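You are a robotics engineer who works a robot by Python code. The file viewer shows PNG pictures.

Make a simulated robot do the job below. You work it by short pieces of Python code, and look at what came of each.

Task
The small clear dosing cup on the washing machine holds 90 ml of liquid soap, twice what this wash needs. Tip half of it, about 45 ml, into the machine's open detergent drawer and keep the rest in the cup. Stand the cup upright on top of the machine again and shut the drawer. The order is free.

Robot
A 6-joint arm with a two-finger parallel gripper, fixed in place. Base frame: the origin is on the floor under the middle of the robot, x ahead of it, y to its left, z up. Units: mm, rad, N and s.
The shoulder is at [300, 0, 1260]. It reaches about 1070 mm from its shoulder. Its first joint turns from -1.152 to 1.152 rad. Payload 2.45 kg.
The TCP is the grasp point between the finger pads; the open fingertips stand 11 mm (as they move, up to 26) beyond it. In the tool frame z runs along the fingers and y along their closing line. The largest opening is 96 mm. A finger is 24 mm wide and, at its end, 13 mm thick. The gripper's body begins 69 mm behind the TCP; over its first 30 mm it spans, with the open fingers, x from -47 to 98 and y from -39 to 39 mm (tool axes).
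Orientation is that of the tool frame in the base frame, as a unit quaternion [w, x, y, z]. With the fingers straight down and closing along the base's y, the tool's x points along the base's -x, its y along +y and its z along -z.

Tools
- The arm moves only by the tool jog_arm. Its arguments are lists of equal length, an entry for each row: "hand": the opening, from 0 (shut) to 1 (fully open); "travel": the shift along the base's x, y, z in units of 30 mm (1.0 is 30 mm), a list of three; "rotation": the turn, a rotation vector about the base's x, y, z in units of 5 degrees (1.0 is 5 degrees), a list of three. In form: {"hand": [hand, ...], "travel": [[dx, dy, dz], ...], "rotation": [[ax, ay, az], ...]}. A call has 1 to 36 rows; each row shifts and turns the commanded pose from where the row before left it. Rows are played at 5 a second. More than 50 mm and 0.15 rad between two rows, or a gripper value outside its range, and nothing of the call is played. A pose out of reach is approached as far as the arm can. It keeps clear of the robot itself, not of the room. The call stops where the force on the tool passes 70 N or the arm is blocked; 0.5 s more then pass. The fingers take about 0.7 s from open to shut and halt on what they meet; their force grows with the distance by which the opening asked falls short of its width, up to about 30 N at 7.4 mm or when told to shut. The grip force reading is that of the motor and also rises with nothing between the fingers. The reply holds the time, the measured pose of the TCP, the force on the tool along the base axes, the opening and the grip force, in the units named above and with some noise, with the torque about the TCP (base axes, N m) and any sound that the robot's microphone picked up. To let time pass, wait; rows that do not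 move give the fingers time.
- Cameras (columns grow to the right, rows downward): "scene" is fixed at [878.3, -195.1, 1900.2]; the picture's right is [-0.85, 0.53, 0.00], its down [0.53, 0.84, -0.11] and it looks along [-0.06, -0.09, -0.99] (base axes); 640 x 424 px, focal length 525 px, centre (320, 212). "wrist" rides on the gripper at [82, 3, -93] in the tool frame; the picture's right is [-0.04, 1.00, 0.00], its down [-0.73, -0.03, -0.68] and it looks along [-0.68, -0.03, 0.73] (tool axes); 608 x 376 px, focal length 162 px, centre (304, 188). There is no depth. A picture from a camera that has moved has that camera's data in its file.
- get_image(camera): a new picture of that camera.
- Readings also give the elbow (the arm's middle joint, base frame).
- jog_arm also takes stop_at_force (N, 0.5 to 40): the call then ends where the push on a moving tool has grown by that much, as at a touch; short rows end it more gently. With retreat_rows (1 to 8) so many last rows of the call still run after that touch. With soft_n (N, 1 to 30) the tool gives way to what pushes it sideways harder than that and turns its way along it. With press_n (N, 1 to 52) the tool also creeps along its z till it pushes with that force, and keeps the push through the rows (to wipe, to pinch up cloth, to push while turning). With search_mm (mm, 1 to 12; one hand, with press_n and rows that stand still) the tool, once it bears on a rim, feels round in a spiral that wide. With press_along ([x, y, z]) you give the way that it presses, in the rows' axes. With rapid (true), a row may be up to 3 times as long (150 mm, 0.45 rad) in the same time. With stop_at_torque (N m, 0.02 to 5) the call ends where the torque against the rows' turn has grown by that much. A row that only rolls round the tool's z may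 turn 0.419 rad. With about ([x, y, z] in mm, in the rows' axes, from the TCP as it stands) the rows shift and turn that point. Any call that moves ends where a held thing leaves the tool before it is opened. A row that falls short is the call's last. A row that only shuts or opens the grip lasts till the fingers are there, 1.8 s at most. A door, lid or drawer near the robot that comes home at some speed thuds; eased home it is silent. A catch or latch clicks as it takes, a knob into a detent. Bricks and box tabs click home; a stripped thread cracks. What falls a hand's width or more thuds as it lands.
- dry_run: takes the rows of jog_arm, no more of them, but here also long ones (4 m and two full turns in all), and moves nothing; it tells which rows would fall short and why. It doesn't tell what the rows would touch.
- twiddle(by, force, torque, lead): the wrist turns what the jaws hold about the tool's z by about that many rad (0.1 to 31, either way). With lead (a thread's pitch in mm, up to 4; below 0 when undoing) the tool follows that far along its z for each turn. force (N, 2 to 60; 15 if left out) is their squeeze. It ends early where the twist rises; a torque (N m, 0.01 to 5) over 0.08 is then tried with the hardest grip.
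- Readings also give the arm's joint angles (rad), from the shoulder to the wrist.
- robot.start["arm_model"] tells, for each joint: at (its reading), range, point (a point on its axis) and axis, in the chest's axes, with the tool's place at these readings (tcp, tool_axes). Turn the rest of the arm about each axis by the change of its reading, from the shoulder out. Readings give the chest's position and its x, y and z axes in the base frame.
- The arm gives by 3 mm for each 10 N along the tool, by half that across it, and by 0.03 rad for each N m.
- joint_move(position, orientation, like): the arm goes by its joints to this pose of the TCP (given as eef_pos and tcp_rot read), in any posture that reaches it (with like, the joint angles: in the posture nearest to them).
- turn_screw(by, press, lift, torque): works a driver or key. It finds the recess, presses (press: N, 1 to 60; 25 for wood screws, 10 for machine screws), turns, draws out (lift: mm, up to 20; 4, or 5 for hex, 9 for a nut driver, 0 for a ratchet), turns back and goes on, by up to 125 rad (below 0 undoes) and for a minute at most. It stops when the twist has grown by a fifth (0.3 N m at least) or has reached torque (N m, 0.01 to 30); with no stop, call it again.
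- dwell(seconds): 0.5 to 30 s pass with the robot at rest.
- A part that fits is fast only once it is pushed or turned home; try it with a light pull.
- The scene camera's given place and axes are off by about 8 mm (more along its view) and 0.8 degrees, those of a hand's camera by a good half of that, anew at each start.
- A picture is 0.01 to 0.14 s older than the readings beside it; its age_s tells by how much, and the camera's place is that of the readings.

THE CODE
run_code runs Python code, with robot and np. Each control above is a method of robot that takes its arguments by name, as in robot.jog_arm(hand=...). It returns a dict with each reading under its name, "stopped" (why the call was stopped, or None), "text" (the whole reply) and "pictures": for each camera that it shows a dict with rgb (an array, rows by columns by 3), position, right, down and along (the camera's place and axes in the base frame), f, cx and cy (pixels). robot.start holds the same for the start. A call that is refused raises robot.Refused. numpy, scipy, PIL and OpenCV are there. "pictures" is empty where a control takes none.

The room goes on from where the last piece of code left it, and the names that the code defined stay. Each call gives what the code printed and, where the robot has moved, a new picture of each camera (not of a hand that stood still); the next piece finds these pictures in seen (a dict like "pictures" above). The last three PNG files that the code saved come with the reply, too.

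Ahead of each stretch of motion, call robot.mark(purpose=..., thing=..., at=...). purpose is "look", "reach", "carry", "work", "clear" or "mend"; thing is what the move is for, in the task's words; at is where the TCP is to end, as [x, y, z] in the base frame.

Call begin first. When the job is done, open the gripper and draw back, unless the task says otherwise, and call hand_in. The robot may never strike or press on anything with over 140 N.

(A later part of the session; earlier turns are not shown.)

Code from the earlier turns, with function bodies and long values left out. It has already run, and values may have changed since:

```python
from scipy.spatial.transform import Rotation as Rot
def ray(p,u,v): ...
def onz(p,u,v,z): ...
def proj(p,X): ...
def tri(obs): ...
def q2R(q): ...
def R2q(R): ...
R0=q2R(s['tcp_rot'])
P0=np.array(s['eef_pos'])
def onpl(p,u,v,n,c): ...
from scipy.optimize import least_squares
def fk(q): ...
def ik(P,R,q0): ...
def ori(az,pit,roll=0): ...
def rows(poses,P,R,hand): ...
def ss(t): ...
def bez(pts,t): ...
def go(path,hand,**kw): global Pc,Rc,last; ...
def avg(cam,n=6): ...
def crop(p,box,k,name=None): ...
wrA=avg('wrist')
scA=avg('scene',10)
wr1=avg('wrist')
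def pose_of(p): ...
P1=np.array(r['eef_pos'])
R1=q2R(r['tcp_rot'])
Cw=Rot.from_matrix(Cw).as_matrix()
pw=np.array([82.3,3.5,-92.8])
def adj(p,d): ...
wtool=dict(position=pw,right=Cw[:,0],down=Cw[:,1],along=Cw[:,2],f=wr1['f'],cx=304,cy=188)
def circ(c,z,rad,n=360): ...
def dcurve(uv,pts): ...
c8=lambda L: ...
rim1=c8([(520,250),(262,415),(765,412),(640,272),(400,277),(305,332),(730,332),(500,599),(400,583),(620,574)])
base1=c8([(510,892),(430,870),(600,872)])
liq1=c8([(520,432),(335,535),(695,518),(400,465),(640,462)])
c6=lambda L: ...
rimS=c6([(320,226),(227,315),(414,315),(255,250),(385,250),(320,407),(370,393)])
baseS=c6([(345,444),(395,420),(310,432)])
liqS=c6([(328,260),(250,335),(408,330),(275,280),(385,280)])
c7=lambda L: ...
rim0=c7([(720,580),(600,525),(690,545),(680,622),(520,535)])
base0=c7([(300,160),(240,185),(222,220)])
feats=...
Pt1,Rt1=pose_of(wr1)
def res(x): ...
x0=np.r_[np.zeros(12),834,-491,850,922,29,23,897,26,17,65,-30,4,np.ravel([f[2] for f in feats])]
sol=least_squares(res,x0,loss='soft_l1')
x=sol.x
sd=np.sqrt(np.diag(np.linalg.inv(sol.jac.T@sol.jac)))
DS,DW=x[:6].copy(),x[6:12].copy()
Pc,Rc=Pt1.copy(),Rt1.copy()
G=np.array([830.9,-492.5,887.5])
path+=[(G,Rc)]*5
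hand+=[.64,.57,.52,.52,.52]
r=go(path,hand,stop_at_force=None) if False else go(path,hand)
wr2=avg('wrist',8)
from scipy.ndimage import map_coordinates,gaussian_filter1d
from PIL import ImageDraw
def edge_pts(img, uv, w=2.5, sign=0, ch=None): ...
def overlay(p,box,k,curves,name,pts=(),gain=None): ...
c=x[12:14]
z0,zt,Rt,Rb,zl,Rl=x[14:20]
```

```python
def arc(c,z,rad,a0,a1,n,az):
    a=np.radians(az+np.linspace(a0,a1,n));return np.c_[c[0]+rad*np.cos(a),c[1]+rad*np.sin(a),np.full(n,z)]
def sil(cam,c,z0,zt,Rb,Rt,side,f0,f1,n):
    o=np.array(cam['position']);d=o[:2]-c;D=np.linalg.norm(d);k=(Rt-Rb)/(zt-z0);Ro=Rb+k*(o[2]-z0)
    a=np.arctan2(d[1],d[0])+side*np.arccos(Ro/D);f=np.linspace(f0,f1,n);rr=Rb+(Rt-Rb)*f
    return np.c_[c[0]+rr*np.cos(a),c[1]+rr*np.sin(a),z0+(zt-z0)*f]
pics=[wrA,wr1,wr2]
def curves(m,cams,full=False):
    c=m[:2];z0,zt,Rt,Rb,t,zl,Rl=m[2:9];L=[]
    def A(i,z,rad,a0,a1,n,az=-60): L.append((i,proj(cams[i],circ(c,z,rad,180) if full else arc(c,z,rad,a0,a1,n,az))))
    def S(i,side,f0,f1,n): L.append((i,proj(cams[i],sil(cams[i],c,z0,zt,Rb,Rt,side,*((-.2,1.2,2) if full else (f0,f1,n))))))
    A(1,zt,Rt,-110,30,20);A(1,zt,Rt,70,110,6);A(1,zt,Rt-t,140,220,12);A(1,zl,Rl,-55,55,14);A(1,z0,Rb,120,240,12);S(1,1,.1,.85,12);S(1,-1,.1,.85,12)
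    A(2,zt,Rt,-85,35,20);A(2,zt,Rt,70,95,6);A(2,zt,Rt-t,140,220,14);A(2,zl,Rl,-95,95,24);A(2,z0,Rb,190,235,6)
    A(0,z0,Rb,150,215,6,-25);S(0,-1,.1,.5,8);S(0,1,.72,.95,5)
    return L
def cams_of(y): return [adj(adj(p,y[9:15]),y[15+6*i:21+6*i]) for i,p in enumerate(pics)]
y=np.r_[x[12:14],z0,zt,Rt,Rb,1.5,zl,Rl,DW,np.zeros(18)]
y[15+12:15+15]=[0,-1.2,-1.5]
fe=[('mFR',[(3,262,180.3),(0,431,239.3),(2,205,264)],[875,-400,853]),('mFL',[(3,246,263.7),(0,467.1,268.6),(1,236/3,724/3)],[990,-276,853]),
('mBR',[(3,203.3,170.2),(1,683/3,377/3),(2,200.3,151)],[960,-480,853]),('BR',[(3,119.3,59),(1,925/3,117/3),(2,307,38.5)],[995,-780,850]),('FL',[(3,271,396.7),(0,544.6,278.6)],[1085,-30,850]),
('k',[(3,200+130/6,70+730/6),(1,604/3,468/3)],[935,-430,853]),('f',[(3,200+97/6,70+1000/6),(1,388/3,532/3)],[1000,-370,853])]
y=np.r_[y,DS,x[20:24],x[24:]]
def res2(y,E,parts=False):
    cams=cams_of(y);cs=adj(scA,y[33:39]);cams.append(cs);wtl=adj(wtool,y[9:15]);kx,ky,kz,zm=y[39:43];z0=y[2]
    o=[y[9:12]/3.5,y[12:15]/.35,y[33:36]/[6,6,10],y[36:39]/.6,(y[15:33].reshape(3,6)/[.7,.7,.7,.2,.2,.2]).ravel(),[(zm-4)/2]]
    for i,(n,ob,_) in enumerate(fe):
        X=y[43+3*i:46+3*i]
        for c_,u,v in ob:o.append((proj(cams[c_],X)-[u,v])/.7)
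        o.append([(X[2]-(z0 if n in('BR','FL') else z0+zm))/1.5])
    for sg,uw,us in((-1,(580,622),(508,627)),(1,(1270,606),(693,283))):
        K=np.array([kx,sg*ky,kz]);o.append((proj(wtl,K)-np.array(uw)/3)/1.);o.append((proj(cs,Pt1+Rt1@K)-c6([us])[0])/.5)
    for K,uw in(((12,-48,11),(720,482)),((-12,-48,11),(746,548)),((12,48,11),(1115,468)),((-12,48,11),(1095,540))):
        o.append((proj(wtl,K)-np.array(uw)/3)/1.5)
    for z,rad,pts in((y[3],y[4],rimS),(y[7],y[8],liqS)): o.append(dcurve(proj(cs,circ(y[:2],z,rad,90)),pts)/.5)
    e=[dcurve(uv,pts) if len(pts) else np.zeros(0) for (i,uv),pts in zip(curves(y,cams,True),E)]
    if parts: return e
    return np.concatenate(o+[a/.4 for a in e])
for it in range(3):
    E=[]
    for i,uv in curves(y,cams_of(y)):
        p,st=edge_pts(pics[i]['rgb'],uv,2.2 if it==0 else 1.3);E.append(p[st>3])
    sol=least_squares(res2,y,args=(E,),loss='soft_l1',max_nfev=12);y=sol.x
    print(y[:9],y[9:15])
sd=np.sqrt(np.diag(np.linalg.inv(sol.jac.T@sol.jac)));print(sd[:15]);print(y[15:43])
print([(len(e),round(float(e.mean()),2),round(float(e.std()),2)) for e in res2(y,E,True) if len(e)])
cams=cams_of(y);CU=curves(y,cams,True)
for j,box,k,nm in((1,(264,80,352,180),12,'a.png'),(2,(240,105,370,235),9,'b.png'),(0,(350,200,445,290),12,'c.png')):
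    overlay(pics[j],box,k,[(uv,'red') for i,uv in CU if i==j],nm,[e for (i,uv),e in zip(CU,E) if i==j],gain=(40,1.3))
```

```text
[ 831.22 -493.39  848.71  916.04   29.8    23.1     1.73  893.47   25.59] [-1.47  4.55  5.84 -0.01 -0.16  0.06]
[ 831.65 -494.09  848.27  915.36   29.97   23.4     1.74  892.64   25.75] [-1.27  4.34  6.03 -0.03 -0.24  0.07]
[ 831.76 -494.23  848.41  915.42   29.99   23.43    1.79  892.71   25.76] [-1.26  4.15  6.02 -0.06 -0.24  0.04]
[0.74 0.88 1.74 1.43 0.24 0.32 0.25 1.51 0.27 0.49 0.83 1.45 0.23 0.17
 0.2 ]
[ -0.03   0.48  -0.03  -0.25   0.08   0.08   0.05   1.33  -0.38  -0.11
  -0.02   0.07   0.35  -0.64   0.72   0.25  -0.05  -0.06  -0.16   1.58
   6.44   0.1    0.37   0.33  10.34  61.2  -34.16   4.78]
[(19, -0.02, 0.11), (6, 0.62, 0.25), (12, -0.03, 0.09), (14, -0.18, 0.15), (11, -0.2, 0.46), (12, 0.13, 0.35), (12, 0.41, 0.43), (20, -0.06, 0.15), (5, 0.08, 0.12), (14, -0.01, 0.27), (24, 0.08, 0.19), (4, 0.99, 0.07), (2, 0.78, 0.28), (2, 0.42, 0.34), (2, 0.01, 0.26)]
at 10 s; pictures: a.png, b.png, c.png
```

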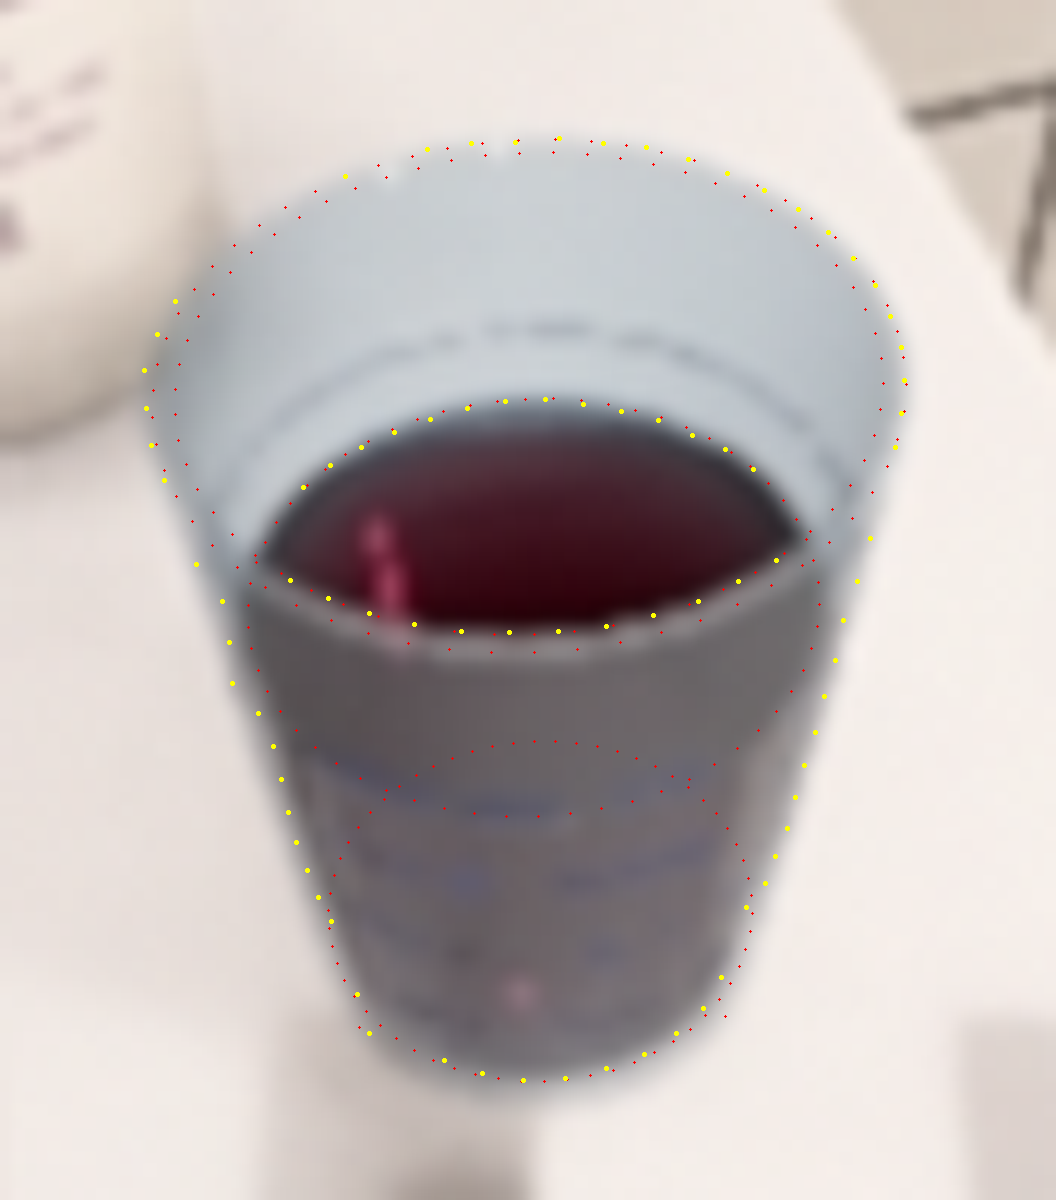

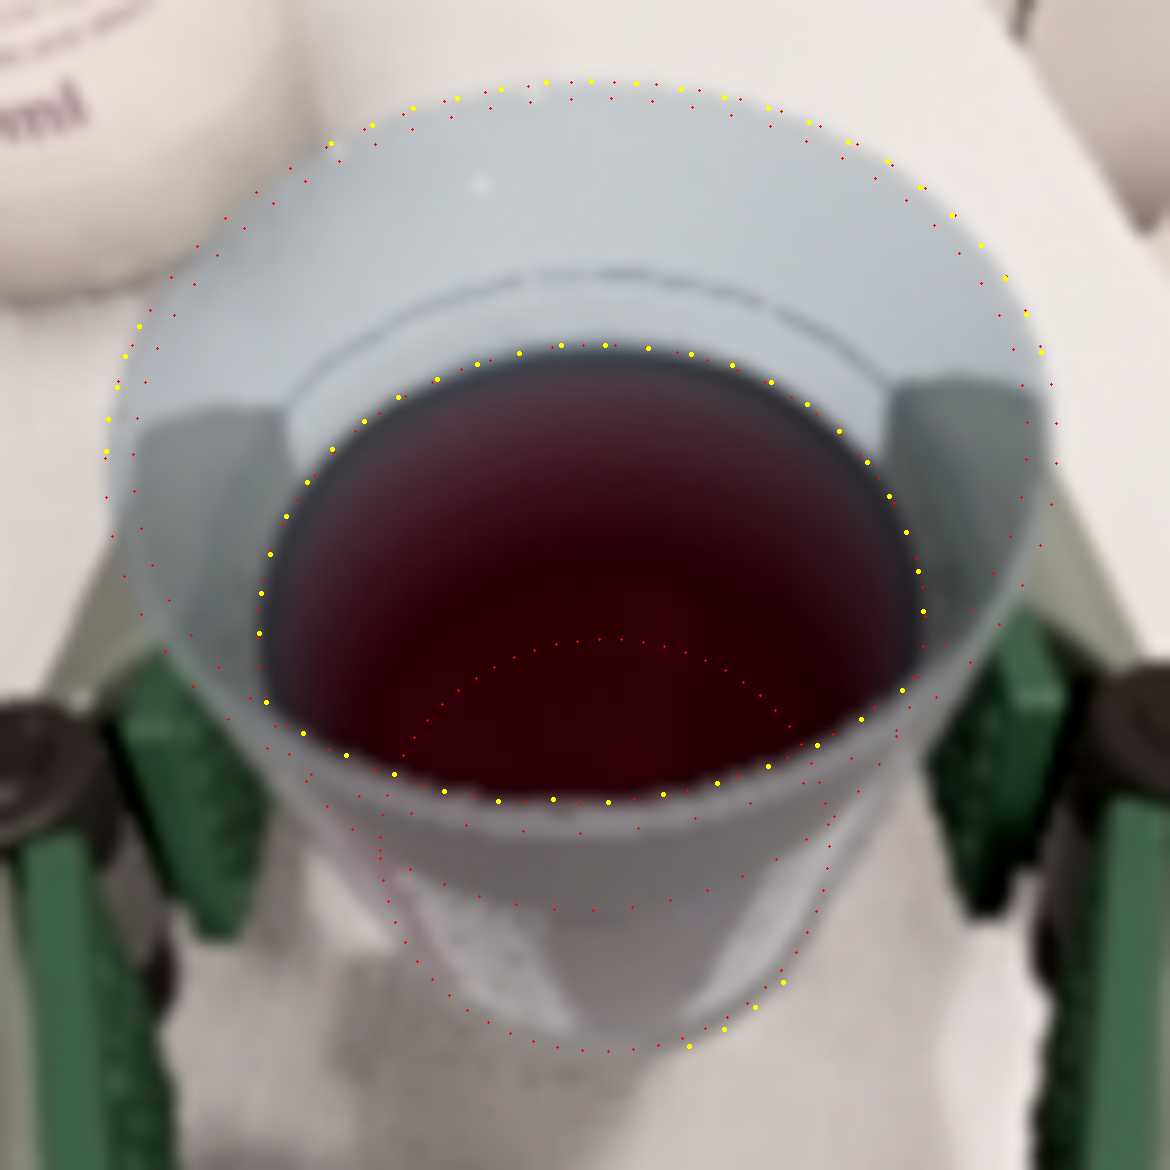

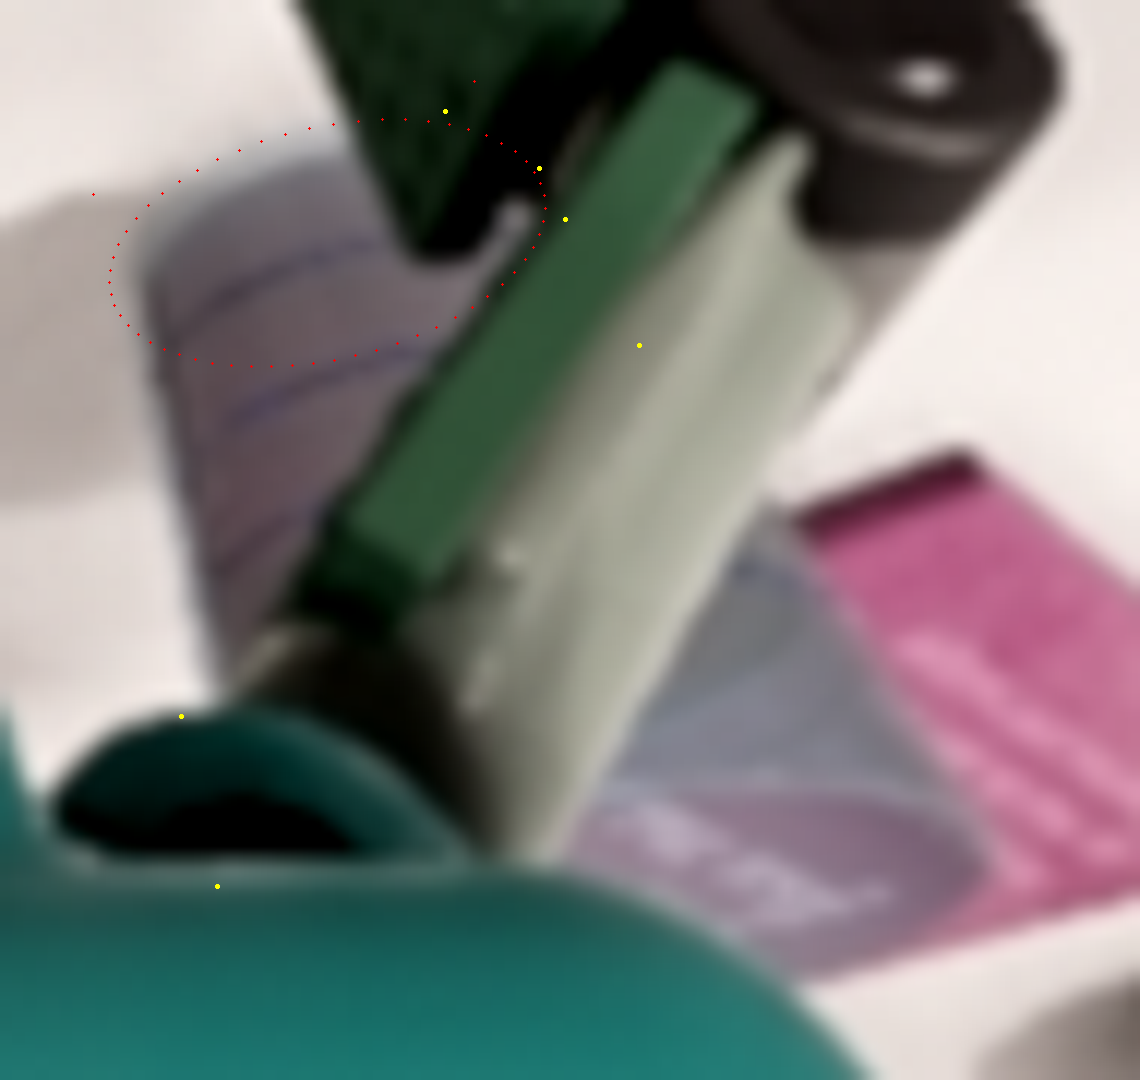

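```python
DW=y[9:15].copy();DS=y[33:39].copy();cs=adj(scA,DS);cA=cams[0]
def vol(m,n,d):  # liquid below plane n.X=d ; cup frame origin at the rim's centre, z up; m=(Rtop_in,Rbot_in,depth)
    Ri,Rb_,D=m;z=(np.arange(400)+.5)/400*-D;rr=Ri+(Ri-Rb_)*z/D;h=np.hypot(n[0],n[1])
    if h<1e-6: return (np.pi*rr**2*np.clip((d/n[2]-z)/(D/400)+.5,0,1)).sum()*D/400/1000
    t=np.clip((d-n[2]*z)/h/rr,-1,1);return (rr**2*(np.pi-np.arccos(t)+t*np.sqrt(1-t*t))).sum()*D/400/1000
def cap(m,th,head=0):
    t=np.radians(th);n=np.array([-np.sin(t),0,np.cos(t)]);return vol(m,n,-np.sin(t)*m[0]+head)
from scipy.optimize import brentq
for m,fb in(((28.2,21.7,66.5),22.7),((28.8,23,68.5),22.7),((28.5,22.5,65),22.7),((28.5,22.5,70),22.7)):
    V0=vol(m,[0,0,1],-fb)
    print(m,round(V0,1),[round(brentq(lambda t:cap(m,t,h)-f*V0,10,89),1) for f,h in((1,0),(.6,0),(.5,0),(.5,1),(.5,2),(.4,0))])
U=np.array([1,1,0])/2**.5;Vv=np.array([-1,1,0])/2**.5
def line_uz(obs,dirv):
    A=[];b=[];e=np.cross([0,0,1],dirv)
    for p,u,v in obs:
        o,d=ray(p,u,v);n=np.cross(d,dirv);n/=np.linalg.norm(n);A.append([n@e,n[2]]);b.append(n@o)
    return np.linalg.lstsq(np.array(A),np.array(b),rcond=None)[0]
d8=lambda u,v:(250+u/8,280+v/8);w8=lambda u,v:(500+u/8,120+v/8)
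print('near rim',line_uz([(cs,*d8(420,215)),(cs,*d8(790,295)),(cA,*w8(300,922)),(cA,*w8(850,778))],-Vv))
print('far rim',line_uz([(cs,*d8(240,692)),(cs,*d8(700,800)),(cA,*w8(330,1083)),(cA,*w8(850,958))],-Vv))
for z in(790,810):
  for n,uv in dict(nb=(340,205),nf=(820,300),ff=(730,800),fb=(235,690),p1=(865,270),p2=(950,320),p3=(835,862),p4=(750,845)).items():
    X=onz(cs,*d8(*uv),z);print(z,n,X,round(X@U),round(X@Vv))
for uv in((345,0),(195,850),(440,0),(255,720)):
    X=onz(cs,*d8(*uv),849);print('top edge',X,round(X@U),round(X@Vv))
X=onz(cs,650/3,985/3,930);print('bowl',X,X@U,X@Vv)
for uv in((1408/3,1185/3),(1250/3,1160/3),(1085/3,1110/3)):
    X=onz(cs,*uv,650);print('door',X,round(X@U),round(X@Vv))
```

```text
(28.2, 21.7, 66.5) 78.4 [39.9, 55.5, 58.8, 60.2, 61.6, 62.4]
(28.8, 23, 68.5) 89.7 [39.2, 55.4, 58.8, 60.2, 61.5, 62.5]
(28.5, 22.5, 65) 79.6 [39.5, 54.9, 58.3, 59.7, 61.1, 61.9]
(28.5, 22.5, 70) 89.6 [39.5, 56.0, 59.4, 60.7, 62.0, 63.0]
near rim [563.85 813.14]
far rim [689.53 812.64]
790 nb [ 961.82 -158.77  790.  ] 568 -792
790 nf [870.15 -71.38 790.  ] 565 -666
790 ff [957.93  21.72 790.  ] 693 -662
790 fb [1049.83  -69.63  790.  ] 693 -792
790 p1 [856.17 -71.52 790.  ] 555 -656
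790 p2 [844.58 -48.99 790.  ] 563 -632
790 p3 [943.7   49.09 790.  ] 702 -633
790 p4 [959.68  33.86 790.  ] 703 -655
810 nb [ 960.32 -159.42  810.  ] 566 -792
810 nf [870.31 -73.61 810.  ] 563 -667
810 ff [956.5   17.81 810.  ] 689 -664
810 fb [1046.73  -71.89  810.  ] 689 -791
810 p1 [856.58 -73.74 810.  ] 554 -658
810 p2 [845.2  -51.62 810.  ] 561 -634
810 p3 [942.53  44.68 810.  ] 698 -635
810 p4 [958.22  29.72 810.  ] 699 -657
top edge [ 929.73 -202.21  849.  ] 514 -800
top edge [1068.81  -49.62  849.  ] 721 -791
top edge [ 909.99 -189.6   849.  ] 509 -778
top edge [1040.38  -67.7   849.  ] 688 -784
bowl [1087.85 -202.71  930.  ] 625.8920547144336 -912.5642016411324
door [738.08 236.17 650.  ] 689 -355
door [829.82 155.32 650.  ] 697 -477
door [916.1   55.71 650.  ] 687 -608
at 10 s; pictures: none, as the robot has not moved
```

```python
Pg,Rg_=Pc.copy(),Rc.copy()
# cup in the tool frame (rim centre)
cw2=cams[2];wtl=adj(wtool,DW)
Cc=np.c_[cw2['right'],cw2['down'],cw2['along']];Ct=np.c_[wtl['right'],wtl['down'],wtl['along']]
Rtool=Cc@Ct.T;Ptool=cw2['position']-Rtool@wtl['position']
rimT=Rtool.T@(np.r_[y[:2],y[3]]-Ptool);axT=Rtool.T@[0,0,1]
print('tool',Ptool,'rim in tool',rimT,'axis',axT,np.degrees(Rot.from_matrix(Rtool@Rc.T).as_rotvec()))
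AL=-83;dP=np.array([np.cos(np.radians(AL)),np.sin(np.radians(AL)),0]);axP=np.cross([0,0,1],dP)
lipT=rimT+Rg_.T@dP*29.5
def tilt(th): return Rot.from_rotvec(axP*np.radians(th)).as_matrix()@Rg_
def ppose(th,lip): R=tilt(th);return np.array(lip,float)-R@lipT,R
LIP=624*U-722*Vv+[0,0,874]-dP*0
lip0=Pg+Rg_@lipT;print('lip',lip0,LIP)
cupT=np.array([rimT+Rg_.T@np.array([rr*np.cos(a),rr*np.sin(a),z]) for rr,z in((30,0),(24,-69)) for a in np.linspace(0,6.28,16)])
hp2=np.array([[x_,y_,z] for x_ in(-17,17) for y_ in(-56,56) for z in(-30,-10)]+[[x_,y_,24] for x_ in(-12,12) for y_ in(-41,41)]+[[x_,y_,z] for x_ in(-50,100) for y_ in(-42,42) for z in(-69,-110)]+[[-55,y_,-150] for y_ in(-45,45)])
def clear(P,R,pts):
    H=P+pts@R.T;u,v,z=H@U,H@Vv,H[:,2]
    def box(u0,u1,v0,v1,z1): return np.sqrt(np.maximum(np.maximum(u0-u,u-u1),0)**2+np.maximum(np.maximum(v0-v,v-v1),0)**2+np.maximum(z-z1,0)**2).min().round()
    return dict(mach=box(140,745,-1300,-782,850),drw=box(555,700,-791,-632,824),bowl=box(560,692,-980,-846,936),wall=(850-u.max()).round())
N=32;path=[]
Lend=LIP+[0,0,18]
for i in range(1,N+1):
    t=ss(i/N);th=24*ss((i/N-.55)/.45)
    path.append(ppose(th,bez([lip0,lip0+[0,0,90],Lend+[-60,-130,70],Lend+[-5,-10,25],Lend],t)))
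q=np.array(r['joint angles'])
for p,R in path[::3]+[path[-1]]+[ppose(th,LIP) for th in(40,50,60,66)]:
    q=ik(p,R,q);print(p.round(),q,'cup',*clear(p,R,cupT).values(),'hand',*clear(p,R,hp2).values())
print(robot.dry_run(**rows(path+[ppose(th,LIP) for th in(40,50,60,66)],Pc,Rc,.52))['text'])
```

```text
tool [ 830.75 -492.62  885.69] rim in tool [28.61 -0.17 -8.33] axis [ 0.94 -0.   -0.34] [-0.34 -0.3  -0.08]
lip [ 835.67 -523.57  917.21] [951.77 -69.3  874.  ]
[ 831. -492.  889.] [ 0.63  0.26  0.    1.74 -0.51 -0.88 -2.65] cup 0.0 326.0 291.0 581.0 hand 16.0 240.0 242.0 526.0
[ 832. -489.  902.] [ 0.63  0.26  0.    1.77 -0.5  -0.91 -2.66] cup 12.0 323.0 288.0 578.0 hand 29.0 242.0 240.0 524.0
[ 836. -467.  920.] [ 0.59  0.26  0.    1.82 -0.52 -0.97 -2.66] cup 31.0 305.0 270.0 560.0 hand 47.0 231.0 226.0 505.0
[ 846. -412.  934.] [ 0.49  0.23  0.    1.9  -0.6  -1.06 -2.6 ] cup 44.0 255.0 225.0 514.0 hand 61.0 198.0 190.0 459.0
[ 864. -328.  935.] [ 0.31  0.2   0.    1.94 -0.75 -1.16 -2.49] cup 46.0 176.0 154.0 441.0 hand 63.0 144.0 120.0 387.0
[ 887. -231.  925.] [ 0.11  0.2   0.    1.92 -0.91 -1.27 -2.34] cup 36.0 92.0 83.0 357.0 hand 55.0 84.0 61.0 302.0
[ 910. -146.  909.] [-0.06  0.23  0.    1.84 -1.02 -1.37 -2.21] cup 22.0 45.0 70.0 280.0 hand 40.0 63.0 63.0 225.0
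[928. -83. 894.] [-0.17  0.28  0.    1.77 -1.01 -1.47 -2.12] cup 44.0 28.0 97.0 225.0 hand 47.0 47.0 94.0 169.0
[940. -48. 884.] [-0.2   0.32  0.    1.74 -0.92 -1.55 -2.07] cup 65.0 16.0 111.0 191.0 hand 58.0 33.0 111.0 138.0
[945. -33. 879.] [-0.2   0.35  0.    1.74 -0.81 -1.6  -2.05] cup 71.0 9.0 116.0 174.0 hand 61.0 25.0 118.0 127.0
[946. -29. 878.] [-0.19  0.36  0.    1.75 -0.74 -1.63 -2.04] cup 69.0 7.0 117.0 169.0 hand 62.0 22.0 120.0 126.0
[946. -29. 878.] [-0.19  0.36  0.    1.75 -0.73 -1.63 -2.04] cup 69.0 7.0 117.0 169.0 hand 62.0 22.0 120.0 126.0
[946. -27. 871.] [-0.11  0.39  0.    1.78 -0.45 -1.73 -2.  ] cup 59.0 1.0 116.0 163.0 hand 61.0 11.0 122.0 140.0
[946. -27. 879.] [-0.05  0.42  0.    1.8  -0.27 -1.8  -1.97] cup 59.0 10.0 115.0 161.0 hand 64.0 17.0 107.0 144.0
[946. -28. 886.] [ 0.02  0.44  0.    1.81 -0.08 -1.85 -1.92] cup 59.0 21.0 114.0 160.0 hand 66.0 24.0 91.0 148.0
[946. -30. 891.] [ 0.06  0.46  0.    1.8   0.04 -1.88 -1.89] cup 58.0 27.0 113.0 160.0 hand 67.0 28.0 81.0 150.0
every row is in reach
at 10 s; pictures: scene, wrist
```

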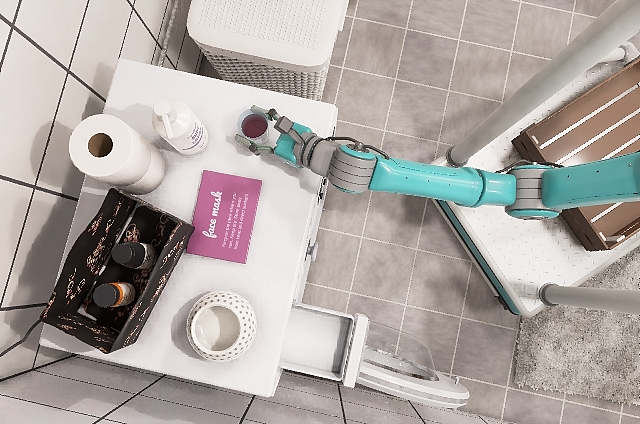

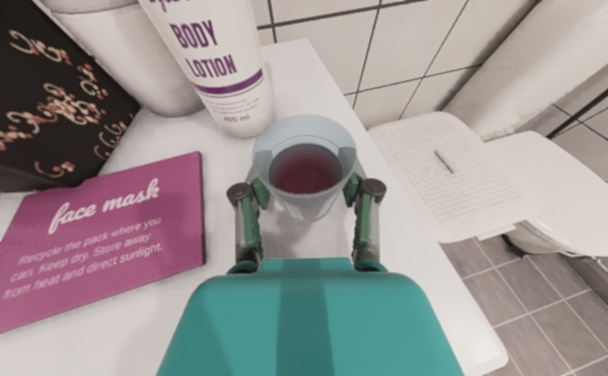

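```python
path=[];Lend=LIP+[0,0,31]
for i in range(1,N+1):
    t=ss(i/N);th=24*ss((i/N-.55)/.45)
    path.append(ppose(th,bez([lip0,lip0+[0,0,90],Lend+[-60,-130,55],Lend+[-5,-10,20],Lend],t)))
robot.mark(purpose='carry',thing='dosing cup',at=path[-1][0].tolist())
r=go(path,.52)
wr3=avg('wrist',8);sc3=avg('scene')
crop(wr3,(0,0,608,376),3,'a.png');crop(wr3,(224,90,384,250),8,'b.png');crop(sc3,(230,250,430,420),6,'c.png')
```

```text
time_s: 16.5
eef_pos: [946.3, -30.3, 888.8]
tcp_rot: [0.142, 0.766, -0.498, 0.382]
wrist_force: [-0.2, -0.6, -0.5]
moment: [0.01, 0.01, 0.0]
width: 54.4
grip_force: 13.9
joint angles: [-0.185, 0.375, 0.0, 1.763, -0.737, -1.653, -2.056]
elbow: [497.9, 35.9, 861.1]
joints allow a turn about the tool's z of: [5.061, -0.873]
chest position: [301.4, -0.5, 1260.3]
chest axes: [[1.0, 0.0, -0.001], [0.0, 1.0, -0.0001], [0.001, 0.0001, 1.0]]
err [ 0.45 -1.37 -1.83] [ 0.04 -0.02 -0.31]
at 16 s; pictures: scene, wrist, a.png, b.png, c.png
```

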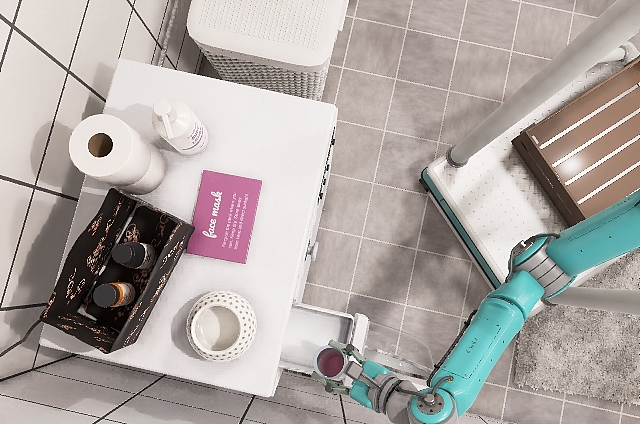

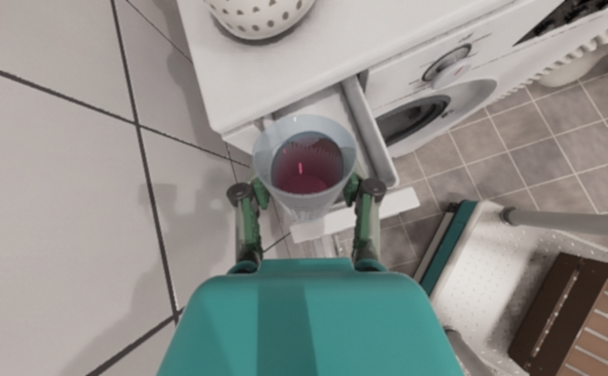

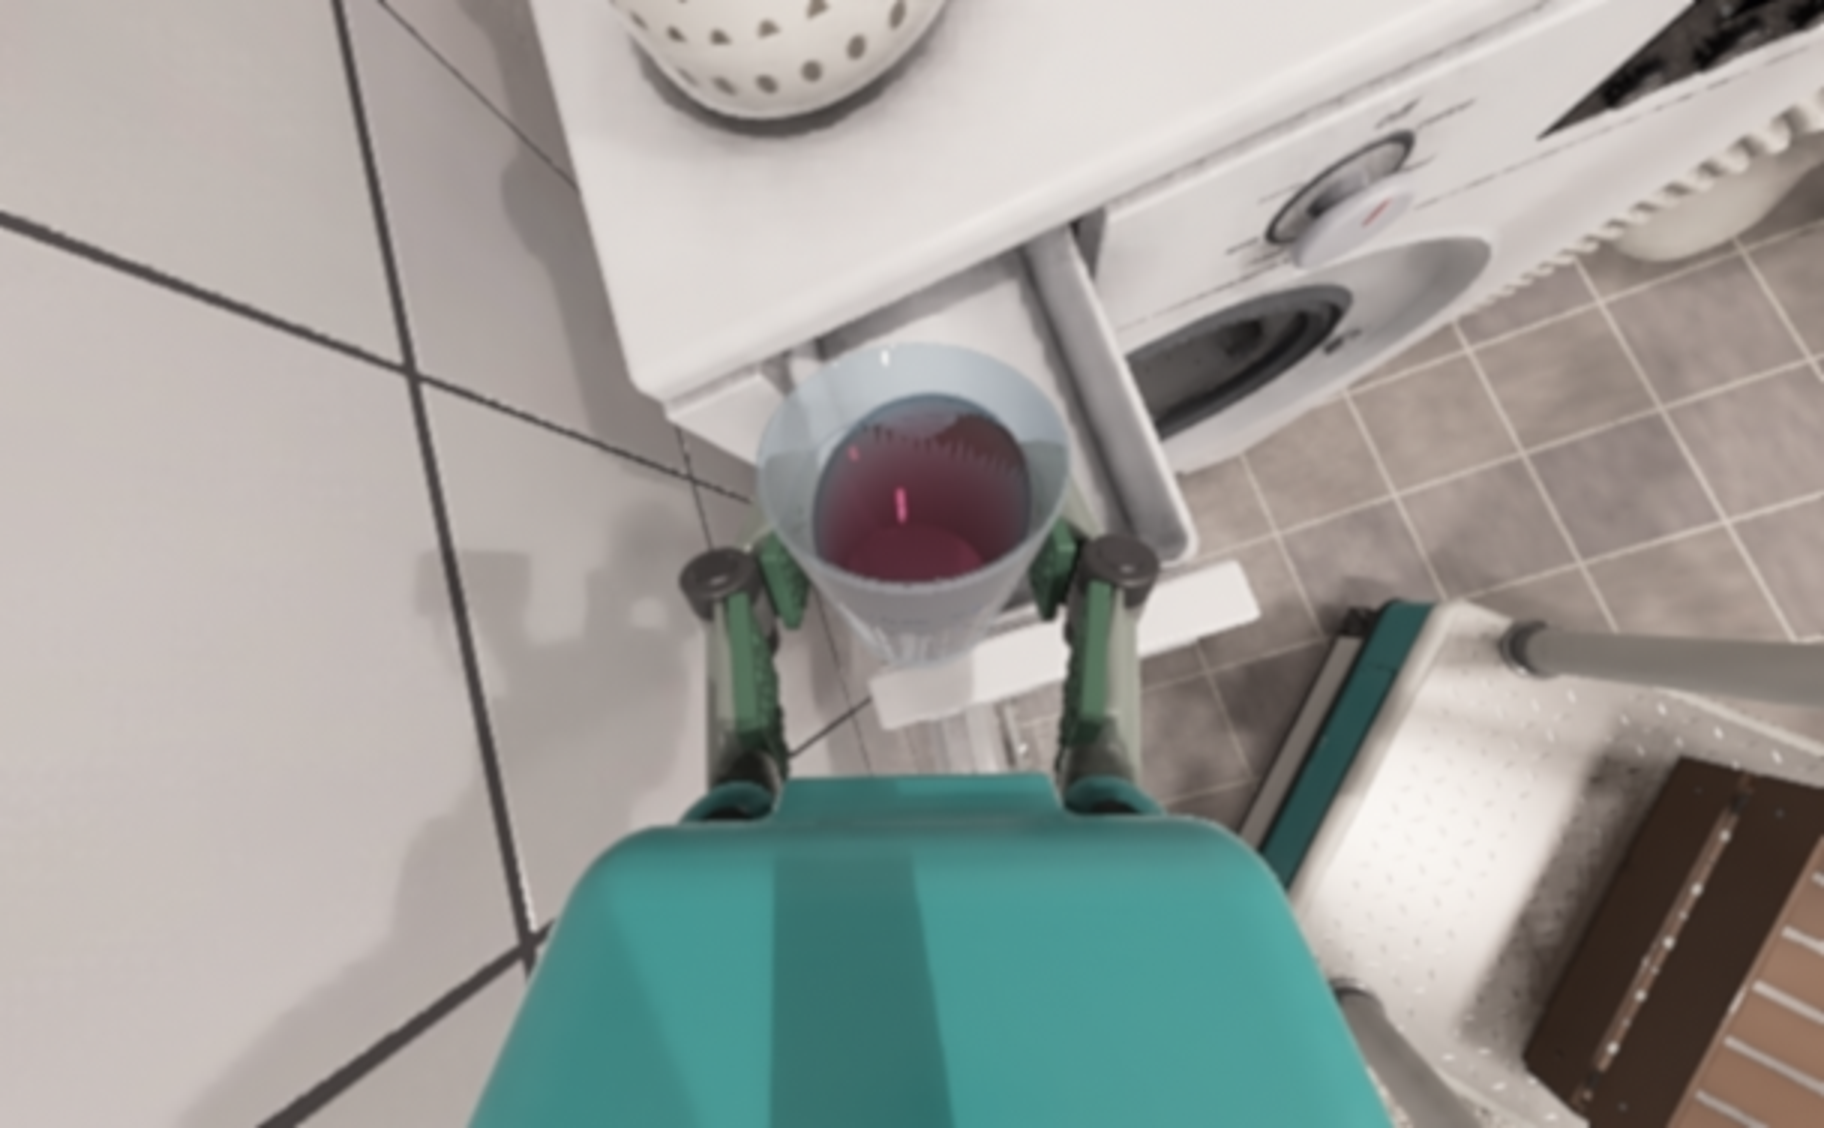

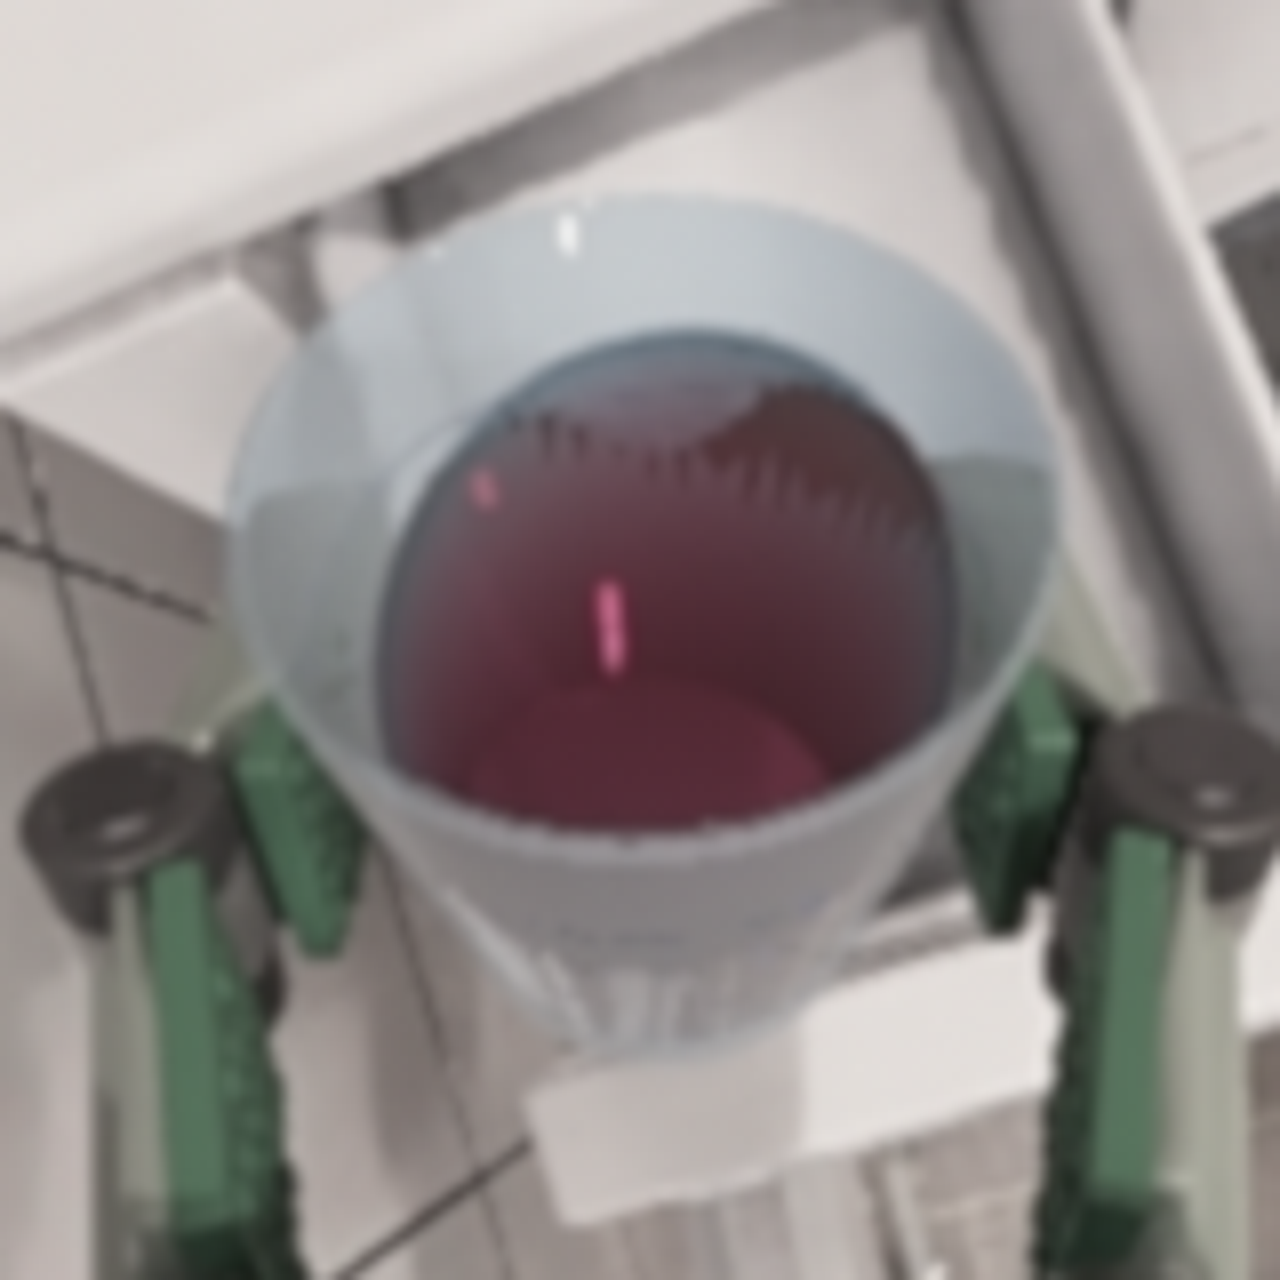

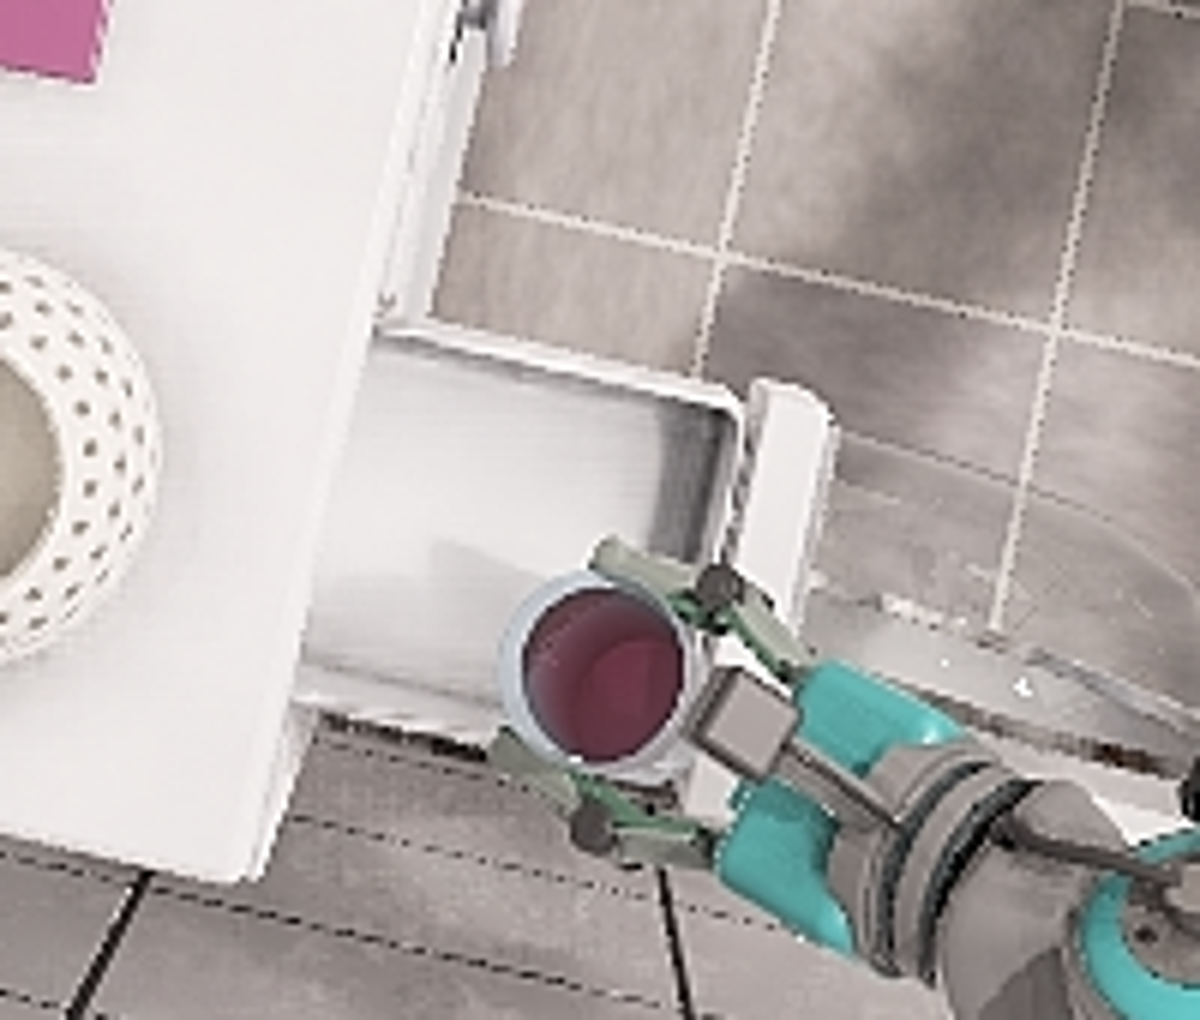

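```python
c3=adj(wr3,DW)
for a,b in(((1237,562),(865,272)),((1260,615),(925,292)),((872,680),(750,845)),((888,728),(835,862))):
    X,e=tri([(c3,a[0]/3,a[1]/3),(cs,*d8(*b))]);print('panel',X,round(X@U),round(X@Vv),np.round(e,1))
for uv in((1072,228),(1192,540),(790,355)):
    X=onz(c3,uv[0]/3,uv[1]/3,813);print('rim',round(X@U),round(X@Vv))
ex=np.cross([0,1,0],axT);ex/=np.linalg.norm(ex);ex=ex*np.sign(ex[2]);Bc=np.c_[ex,np.cross(axT,ex),axT]  # cup axes in tool frame
RI,KK=28.05,0.1   # drawn inner radius at the rim, taper
MA=(28.2,21.7,66.5);MB=(28.8,23,68.5)
def bound(n,d,a):
    h=n[0]*np.cos(a)+n[1]*np.sin(a);z=(d-RI*h)/(n[2]+KK*h);rr=RI+KK*z
    return np.c_[rr*np.cos(a),rr*np.sin(a),z]
def inside(uv):
    o,dd=ray(wtl,*uv);o=Bc.T@(o-rimT);dd=Bc.T@dd
    A=dd[0]**2+dd[1]**2-(KK*dd[2])**2;B=2*(o[0]*dd[0]+o[1]*dd[1]-(RI+KK*o[2])*KK*dd[2]);C=o[0]**2+o[1]**2-(RI+KK*o[2])**2
    return o+dd*(-B+np.sqrt(max(B*B-4*A*C,0)))/(2*A)
def gauge(p,Rt_,d0,name=None,w=3):
    n=Bc.T@(Rt_.T@[0,0,1]);th=np.degrees(np.arccos(n[2]));lipd=-RI*np.hypot(n[0],n[1])
    d=d0 if d0 is not None else lipd
    for it in range(3):
        a=np.radians(np.arange(-100,101,4));X=bound(n,d,a);ok=(X[:,2]<-2.5)&(X[:,2]>-60);uv=proj(wtl,rimT+X@Bc.T)
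        e,st=edge_pts(p['rgb'],uv,w if it==0 else 1.5,ch=[1,1,1],sign=1);ok&=st>12
        Y=np.array([inside(u) for u in e[ok]]);ds_=Y@n;d=np.median(ds_)
    A=np.c_[Y[:,0],Y[:,1],np.ones(len(Y))];co=np.linalg.lstsq(A,Y[:,2],rcond=None)[0]
    print(f'tilt {th:.1f} (fit {np.degrees(np.arctan(np.hypot(*co[:2]))):.1f}) level {d:.2f} sd {ds_.std():.2f} n {len(Y)} head {d-lipd:.2f}  ml: A {90*vol(MA,n,d)/78.4:.1f} B {90*vol(MB,n,d)/89.7:.1f}')
    if name: overlay(p,(240,105,370,235),9,[(proj(wtl,rimT+bound(n,d,np.linspace(-2.2,2.2,300))@Bc.T),'red'),(proj(wtl,rimT+circ((0,0),0,30)@Bc.T),'lime')],name,[e[ok]])
    return d,ds_
gauge(wr2,Rg_,-22.7);o=gauge(wr3,Rc,-20.7,'a.png');print(o[1].round(1))
W0=robot.dwell(seconds=5);print(W0['text'])
```

```text
panel [855.65 -72.61 813.9 ] 554 -656 [1.7 1.7]
panel [844.87 -59.3  819.41] 555 -639 [3.5 3.5]
panel [959.26  34.98 788.66] 703 -654 [1. 1.]
panel [942.4   47.58 798.32] 700 -633 [0.9 0.9]
rim 561 -799
rim 564 -667
rim 687 -799
tilt 0.2 (fit 28.2) level -19.02 sd 0.32 n 3 head -18.80  ml: A 99.1 B 98.4
tilt 24.4 (fit 16.8) level -17.02 sd 1.35 n 7 head -5.44  ml: A 100.6 B 99.8
[-18.2 -17.4 -16.6 -17.  -17.5 -14.5 -14.5]
time_s: 21.5
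eef_pos: [946.1, -30.4, 888.7]
tcp_rot: [0.143, 0.766, -0.498, 0.381]
wrist_force: [0.4, -0.4, -1.1]
mean force: [0.03, -0.08, -0.99]
moment: [-0.01, -0.04, 0.0]
width: 54.4
grip_force: 13.6
joint angles: [-0.185, 0.375, 0.0, 1.763, -0.738, -1.653, -2.056]
elbow: [497.9, 35.9, 861.1]
chest position: [301.4, -0.5, 1260.3]
chest axes: [[1.0, 0.0, -0.001], [0.0, 1.0, -0.0001], [0.001, 0.0001, 1.0]]
at 21 s; pictures: scene, wrist, a.png
```

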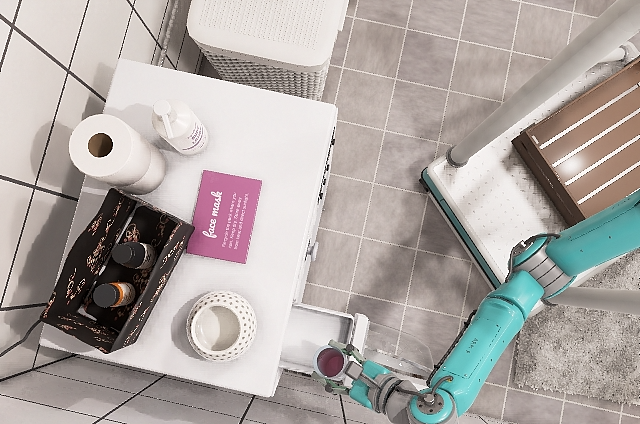

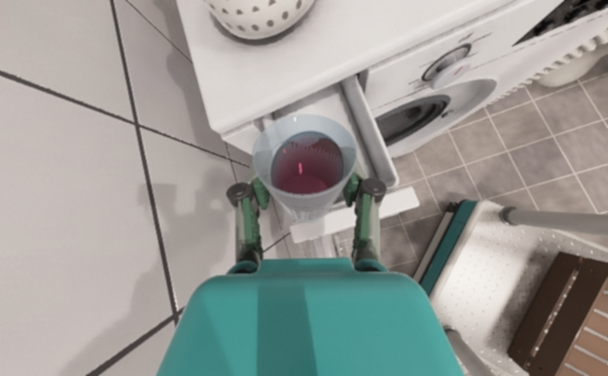

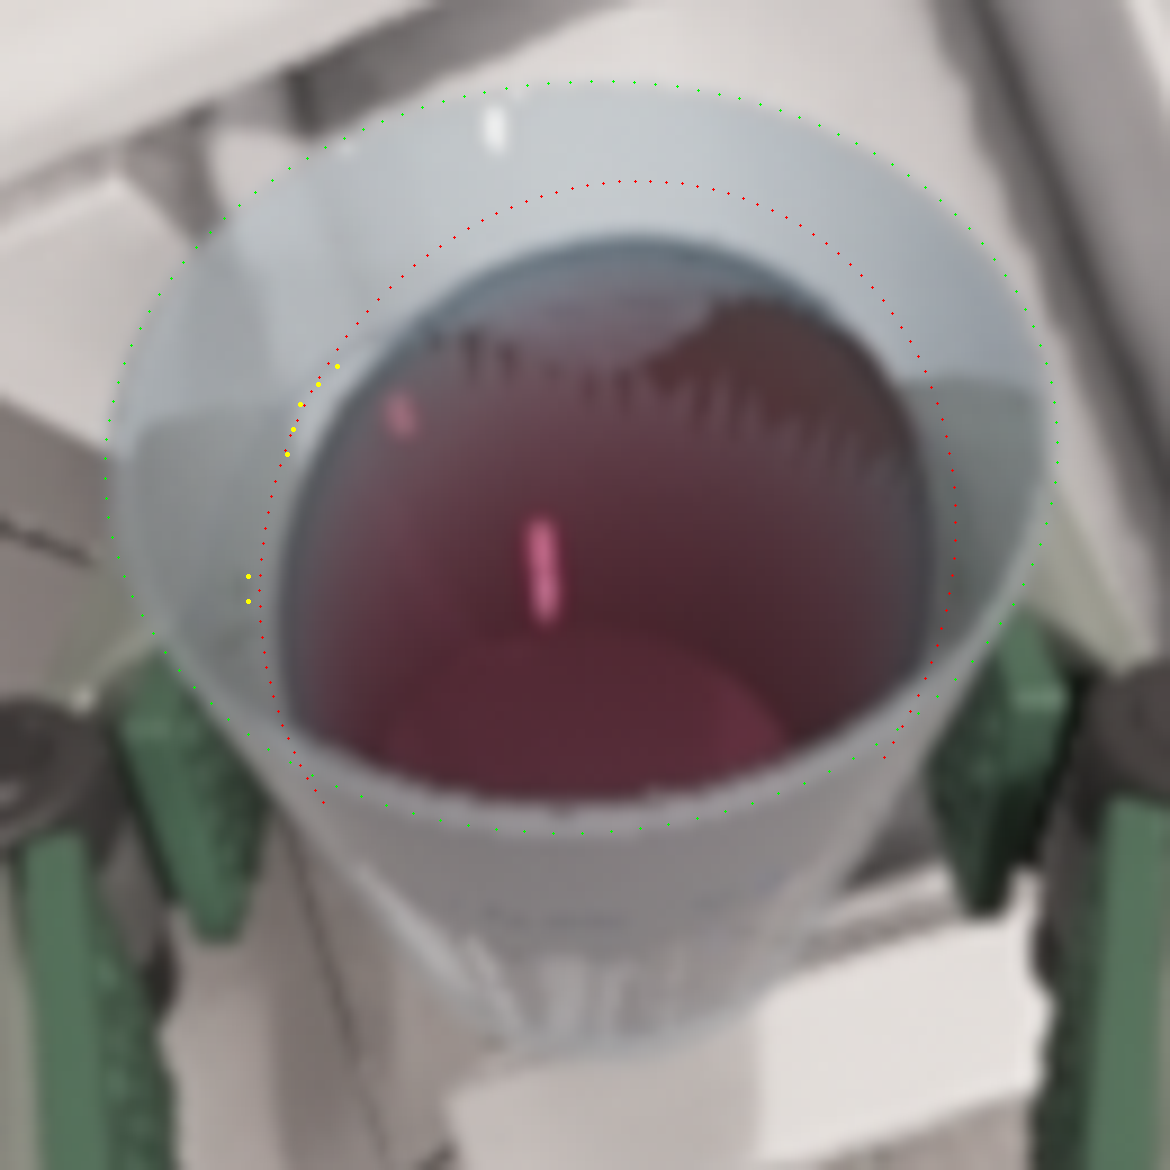

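```python
_ep=edge_pts
def gauge(p,Rt_,d0,name=None,w=3):
    n=Bc.T@(Rt_.T@[0,0,1]);th=np.degrees(np.arccos(n[2]));lipd=-RI*np.hypot(n[0],n[1])
    d=d0 if d0 is not None else lipd
    for it in range(3):
        a=np.radians(np.arange(-100,101,3));X=bound(n,d,a);ok=(X[:,2]<-2.5)&(X[:,2]>-60);uv=proj(wtl,rimT+X@Bc.T)
        e,st=edge_pts(p['rgb'],uv,w if it==0 else 1.5,ch=[1,1,1],sign=-1);ok&=(st>15)&(e[:,1]<183)
        Y=np.array([inside(u) for u in e[ok]]);ds_=Y@n;d=np.median(ds_)
    A=np.c_[Y[:,0],Y[:,1],np.ones(len(Y))];co=np.linalg.lstsq(A,Y[:,2],rcond=None)[0]
    print(f'tilt {th:.1f} (fit {np.degrees(np.arctan(np.hypot(*co[:2]))):.1f}) level {d:.2f} sd {ds_.std():.2f} n {len(Y)} head {d-lipd:.2f}  ml: A {90*vol(MA,n,d)/78.4:.1f} B {90*vol(MB,n,d)/89.7:.1f}')
    if name: overlay(p,(240,105,370,235),9,[(proj(wtl,rimT+bound(n,d,np.linspace(-2.2,2.2,300))@Bc.T),'red'),(proj(wtl,rimT+circ((0,0),0,30)@Bc.T),'lime')],name,[e[ok]])
    return d,ds_
o=gauge(wr2,Rg_,-22.7);print(o[1].round(1));o=gauge(wr3,Rc,-20.7,'a.png');print(o[1].round(1))
```

```text
tilt 0.2 (fit 1.1) level -22.85 sd 0.24 n 67 head -22.62  ml: A 89.7 B 89.6
[-23.1 -23.3 -23.3 -23.5 -23.4 -23.  -23.2 -23.2 -23.1 -23.  -23.  -23.
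 -22.8 -22.6 -22.6 -22.6 -22.6 -22.6 -22.5 -22.6 -22.5 -22.5 -22.5 -22.4
 -22.5 -22.6 -22.8 -22.8 -22.9 -23.  -23.  -23.  -22.9 -22.9 -22.9 -22.9
 -22.9 -22.9 -23.  -23.1 -23.  -23.  -23.1 -23.  -23.  -22.8 -22.6 -22.6
 -22.5 -22.5 -22.5 -22.5 -22.5 -22.6 -22.7 -22.7 -22.7 -22.7 -22.7 -22.8
 -22.8 -22.8 -22.8 -22.8 -23.  -23.3 -23.3]
tilt 24.4 (fit 24.2) level -21.21 sd 0.36 n 67 head -9.63  ml: A 89.2 B 89.2
[-22.4 -22.  -22.2 -21.9 -21.6 -21.4 -21.7 -21.4 -21.3 -21.3 -21.  -21.1
 -21.1 -21.2 -21.1 -21.2 -21.4 -21.7 -21.6 -21.5 -21.4 -21.4 -21.4 -21.3
 -21.3 -21.4 -21.3 -21.4 -21.3 -21.3 -21.2 -21.2 -21.3 -21.3 -21.3 -21.3
 -21.1 -21.1 -21.  -20.9 -20.9 -21.  -21.  -20.9 -21.  -21.3 -21.4 -21.2
 -21.1 -20.8 -20.8 -20.8 -20.7 -21.  -21.  -20.7 -20.8 -20.8 -20.6 -20.7
 -20.8 -20.8 -21.  -21.  -21.  -20.7 -20.6]
at 21 s; pictures: a.png
```

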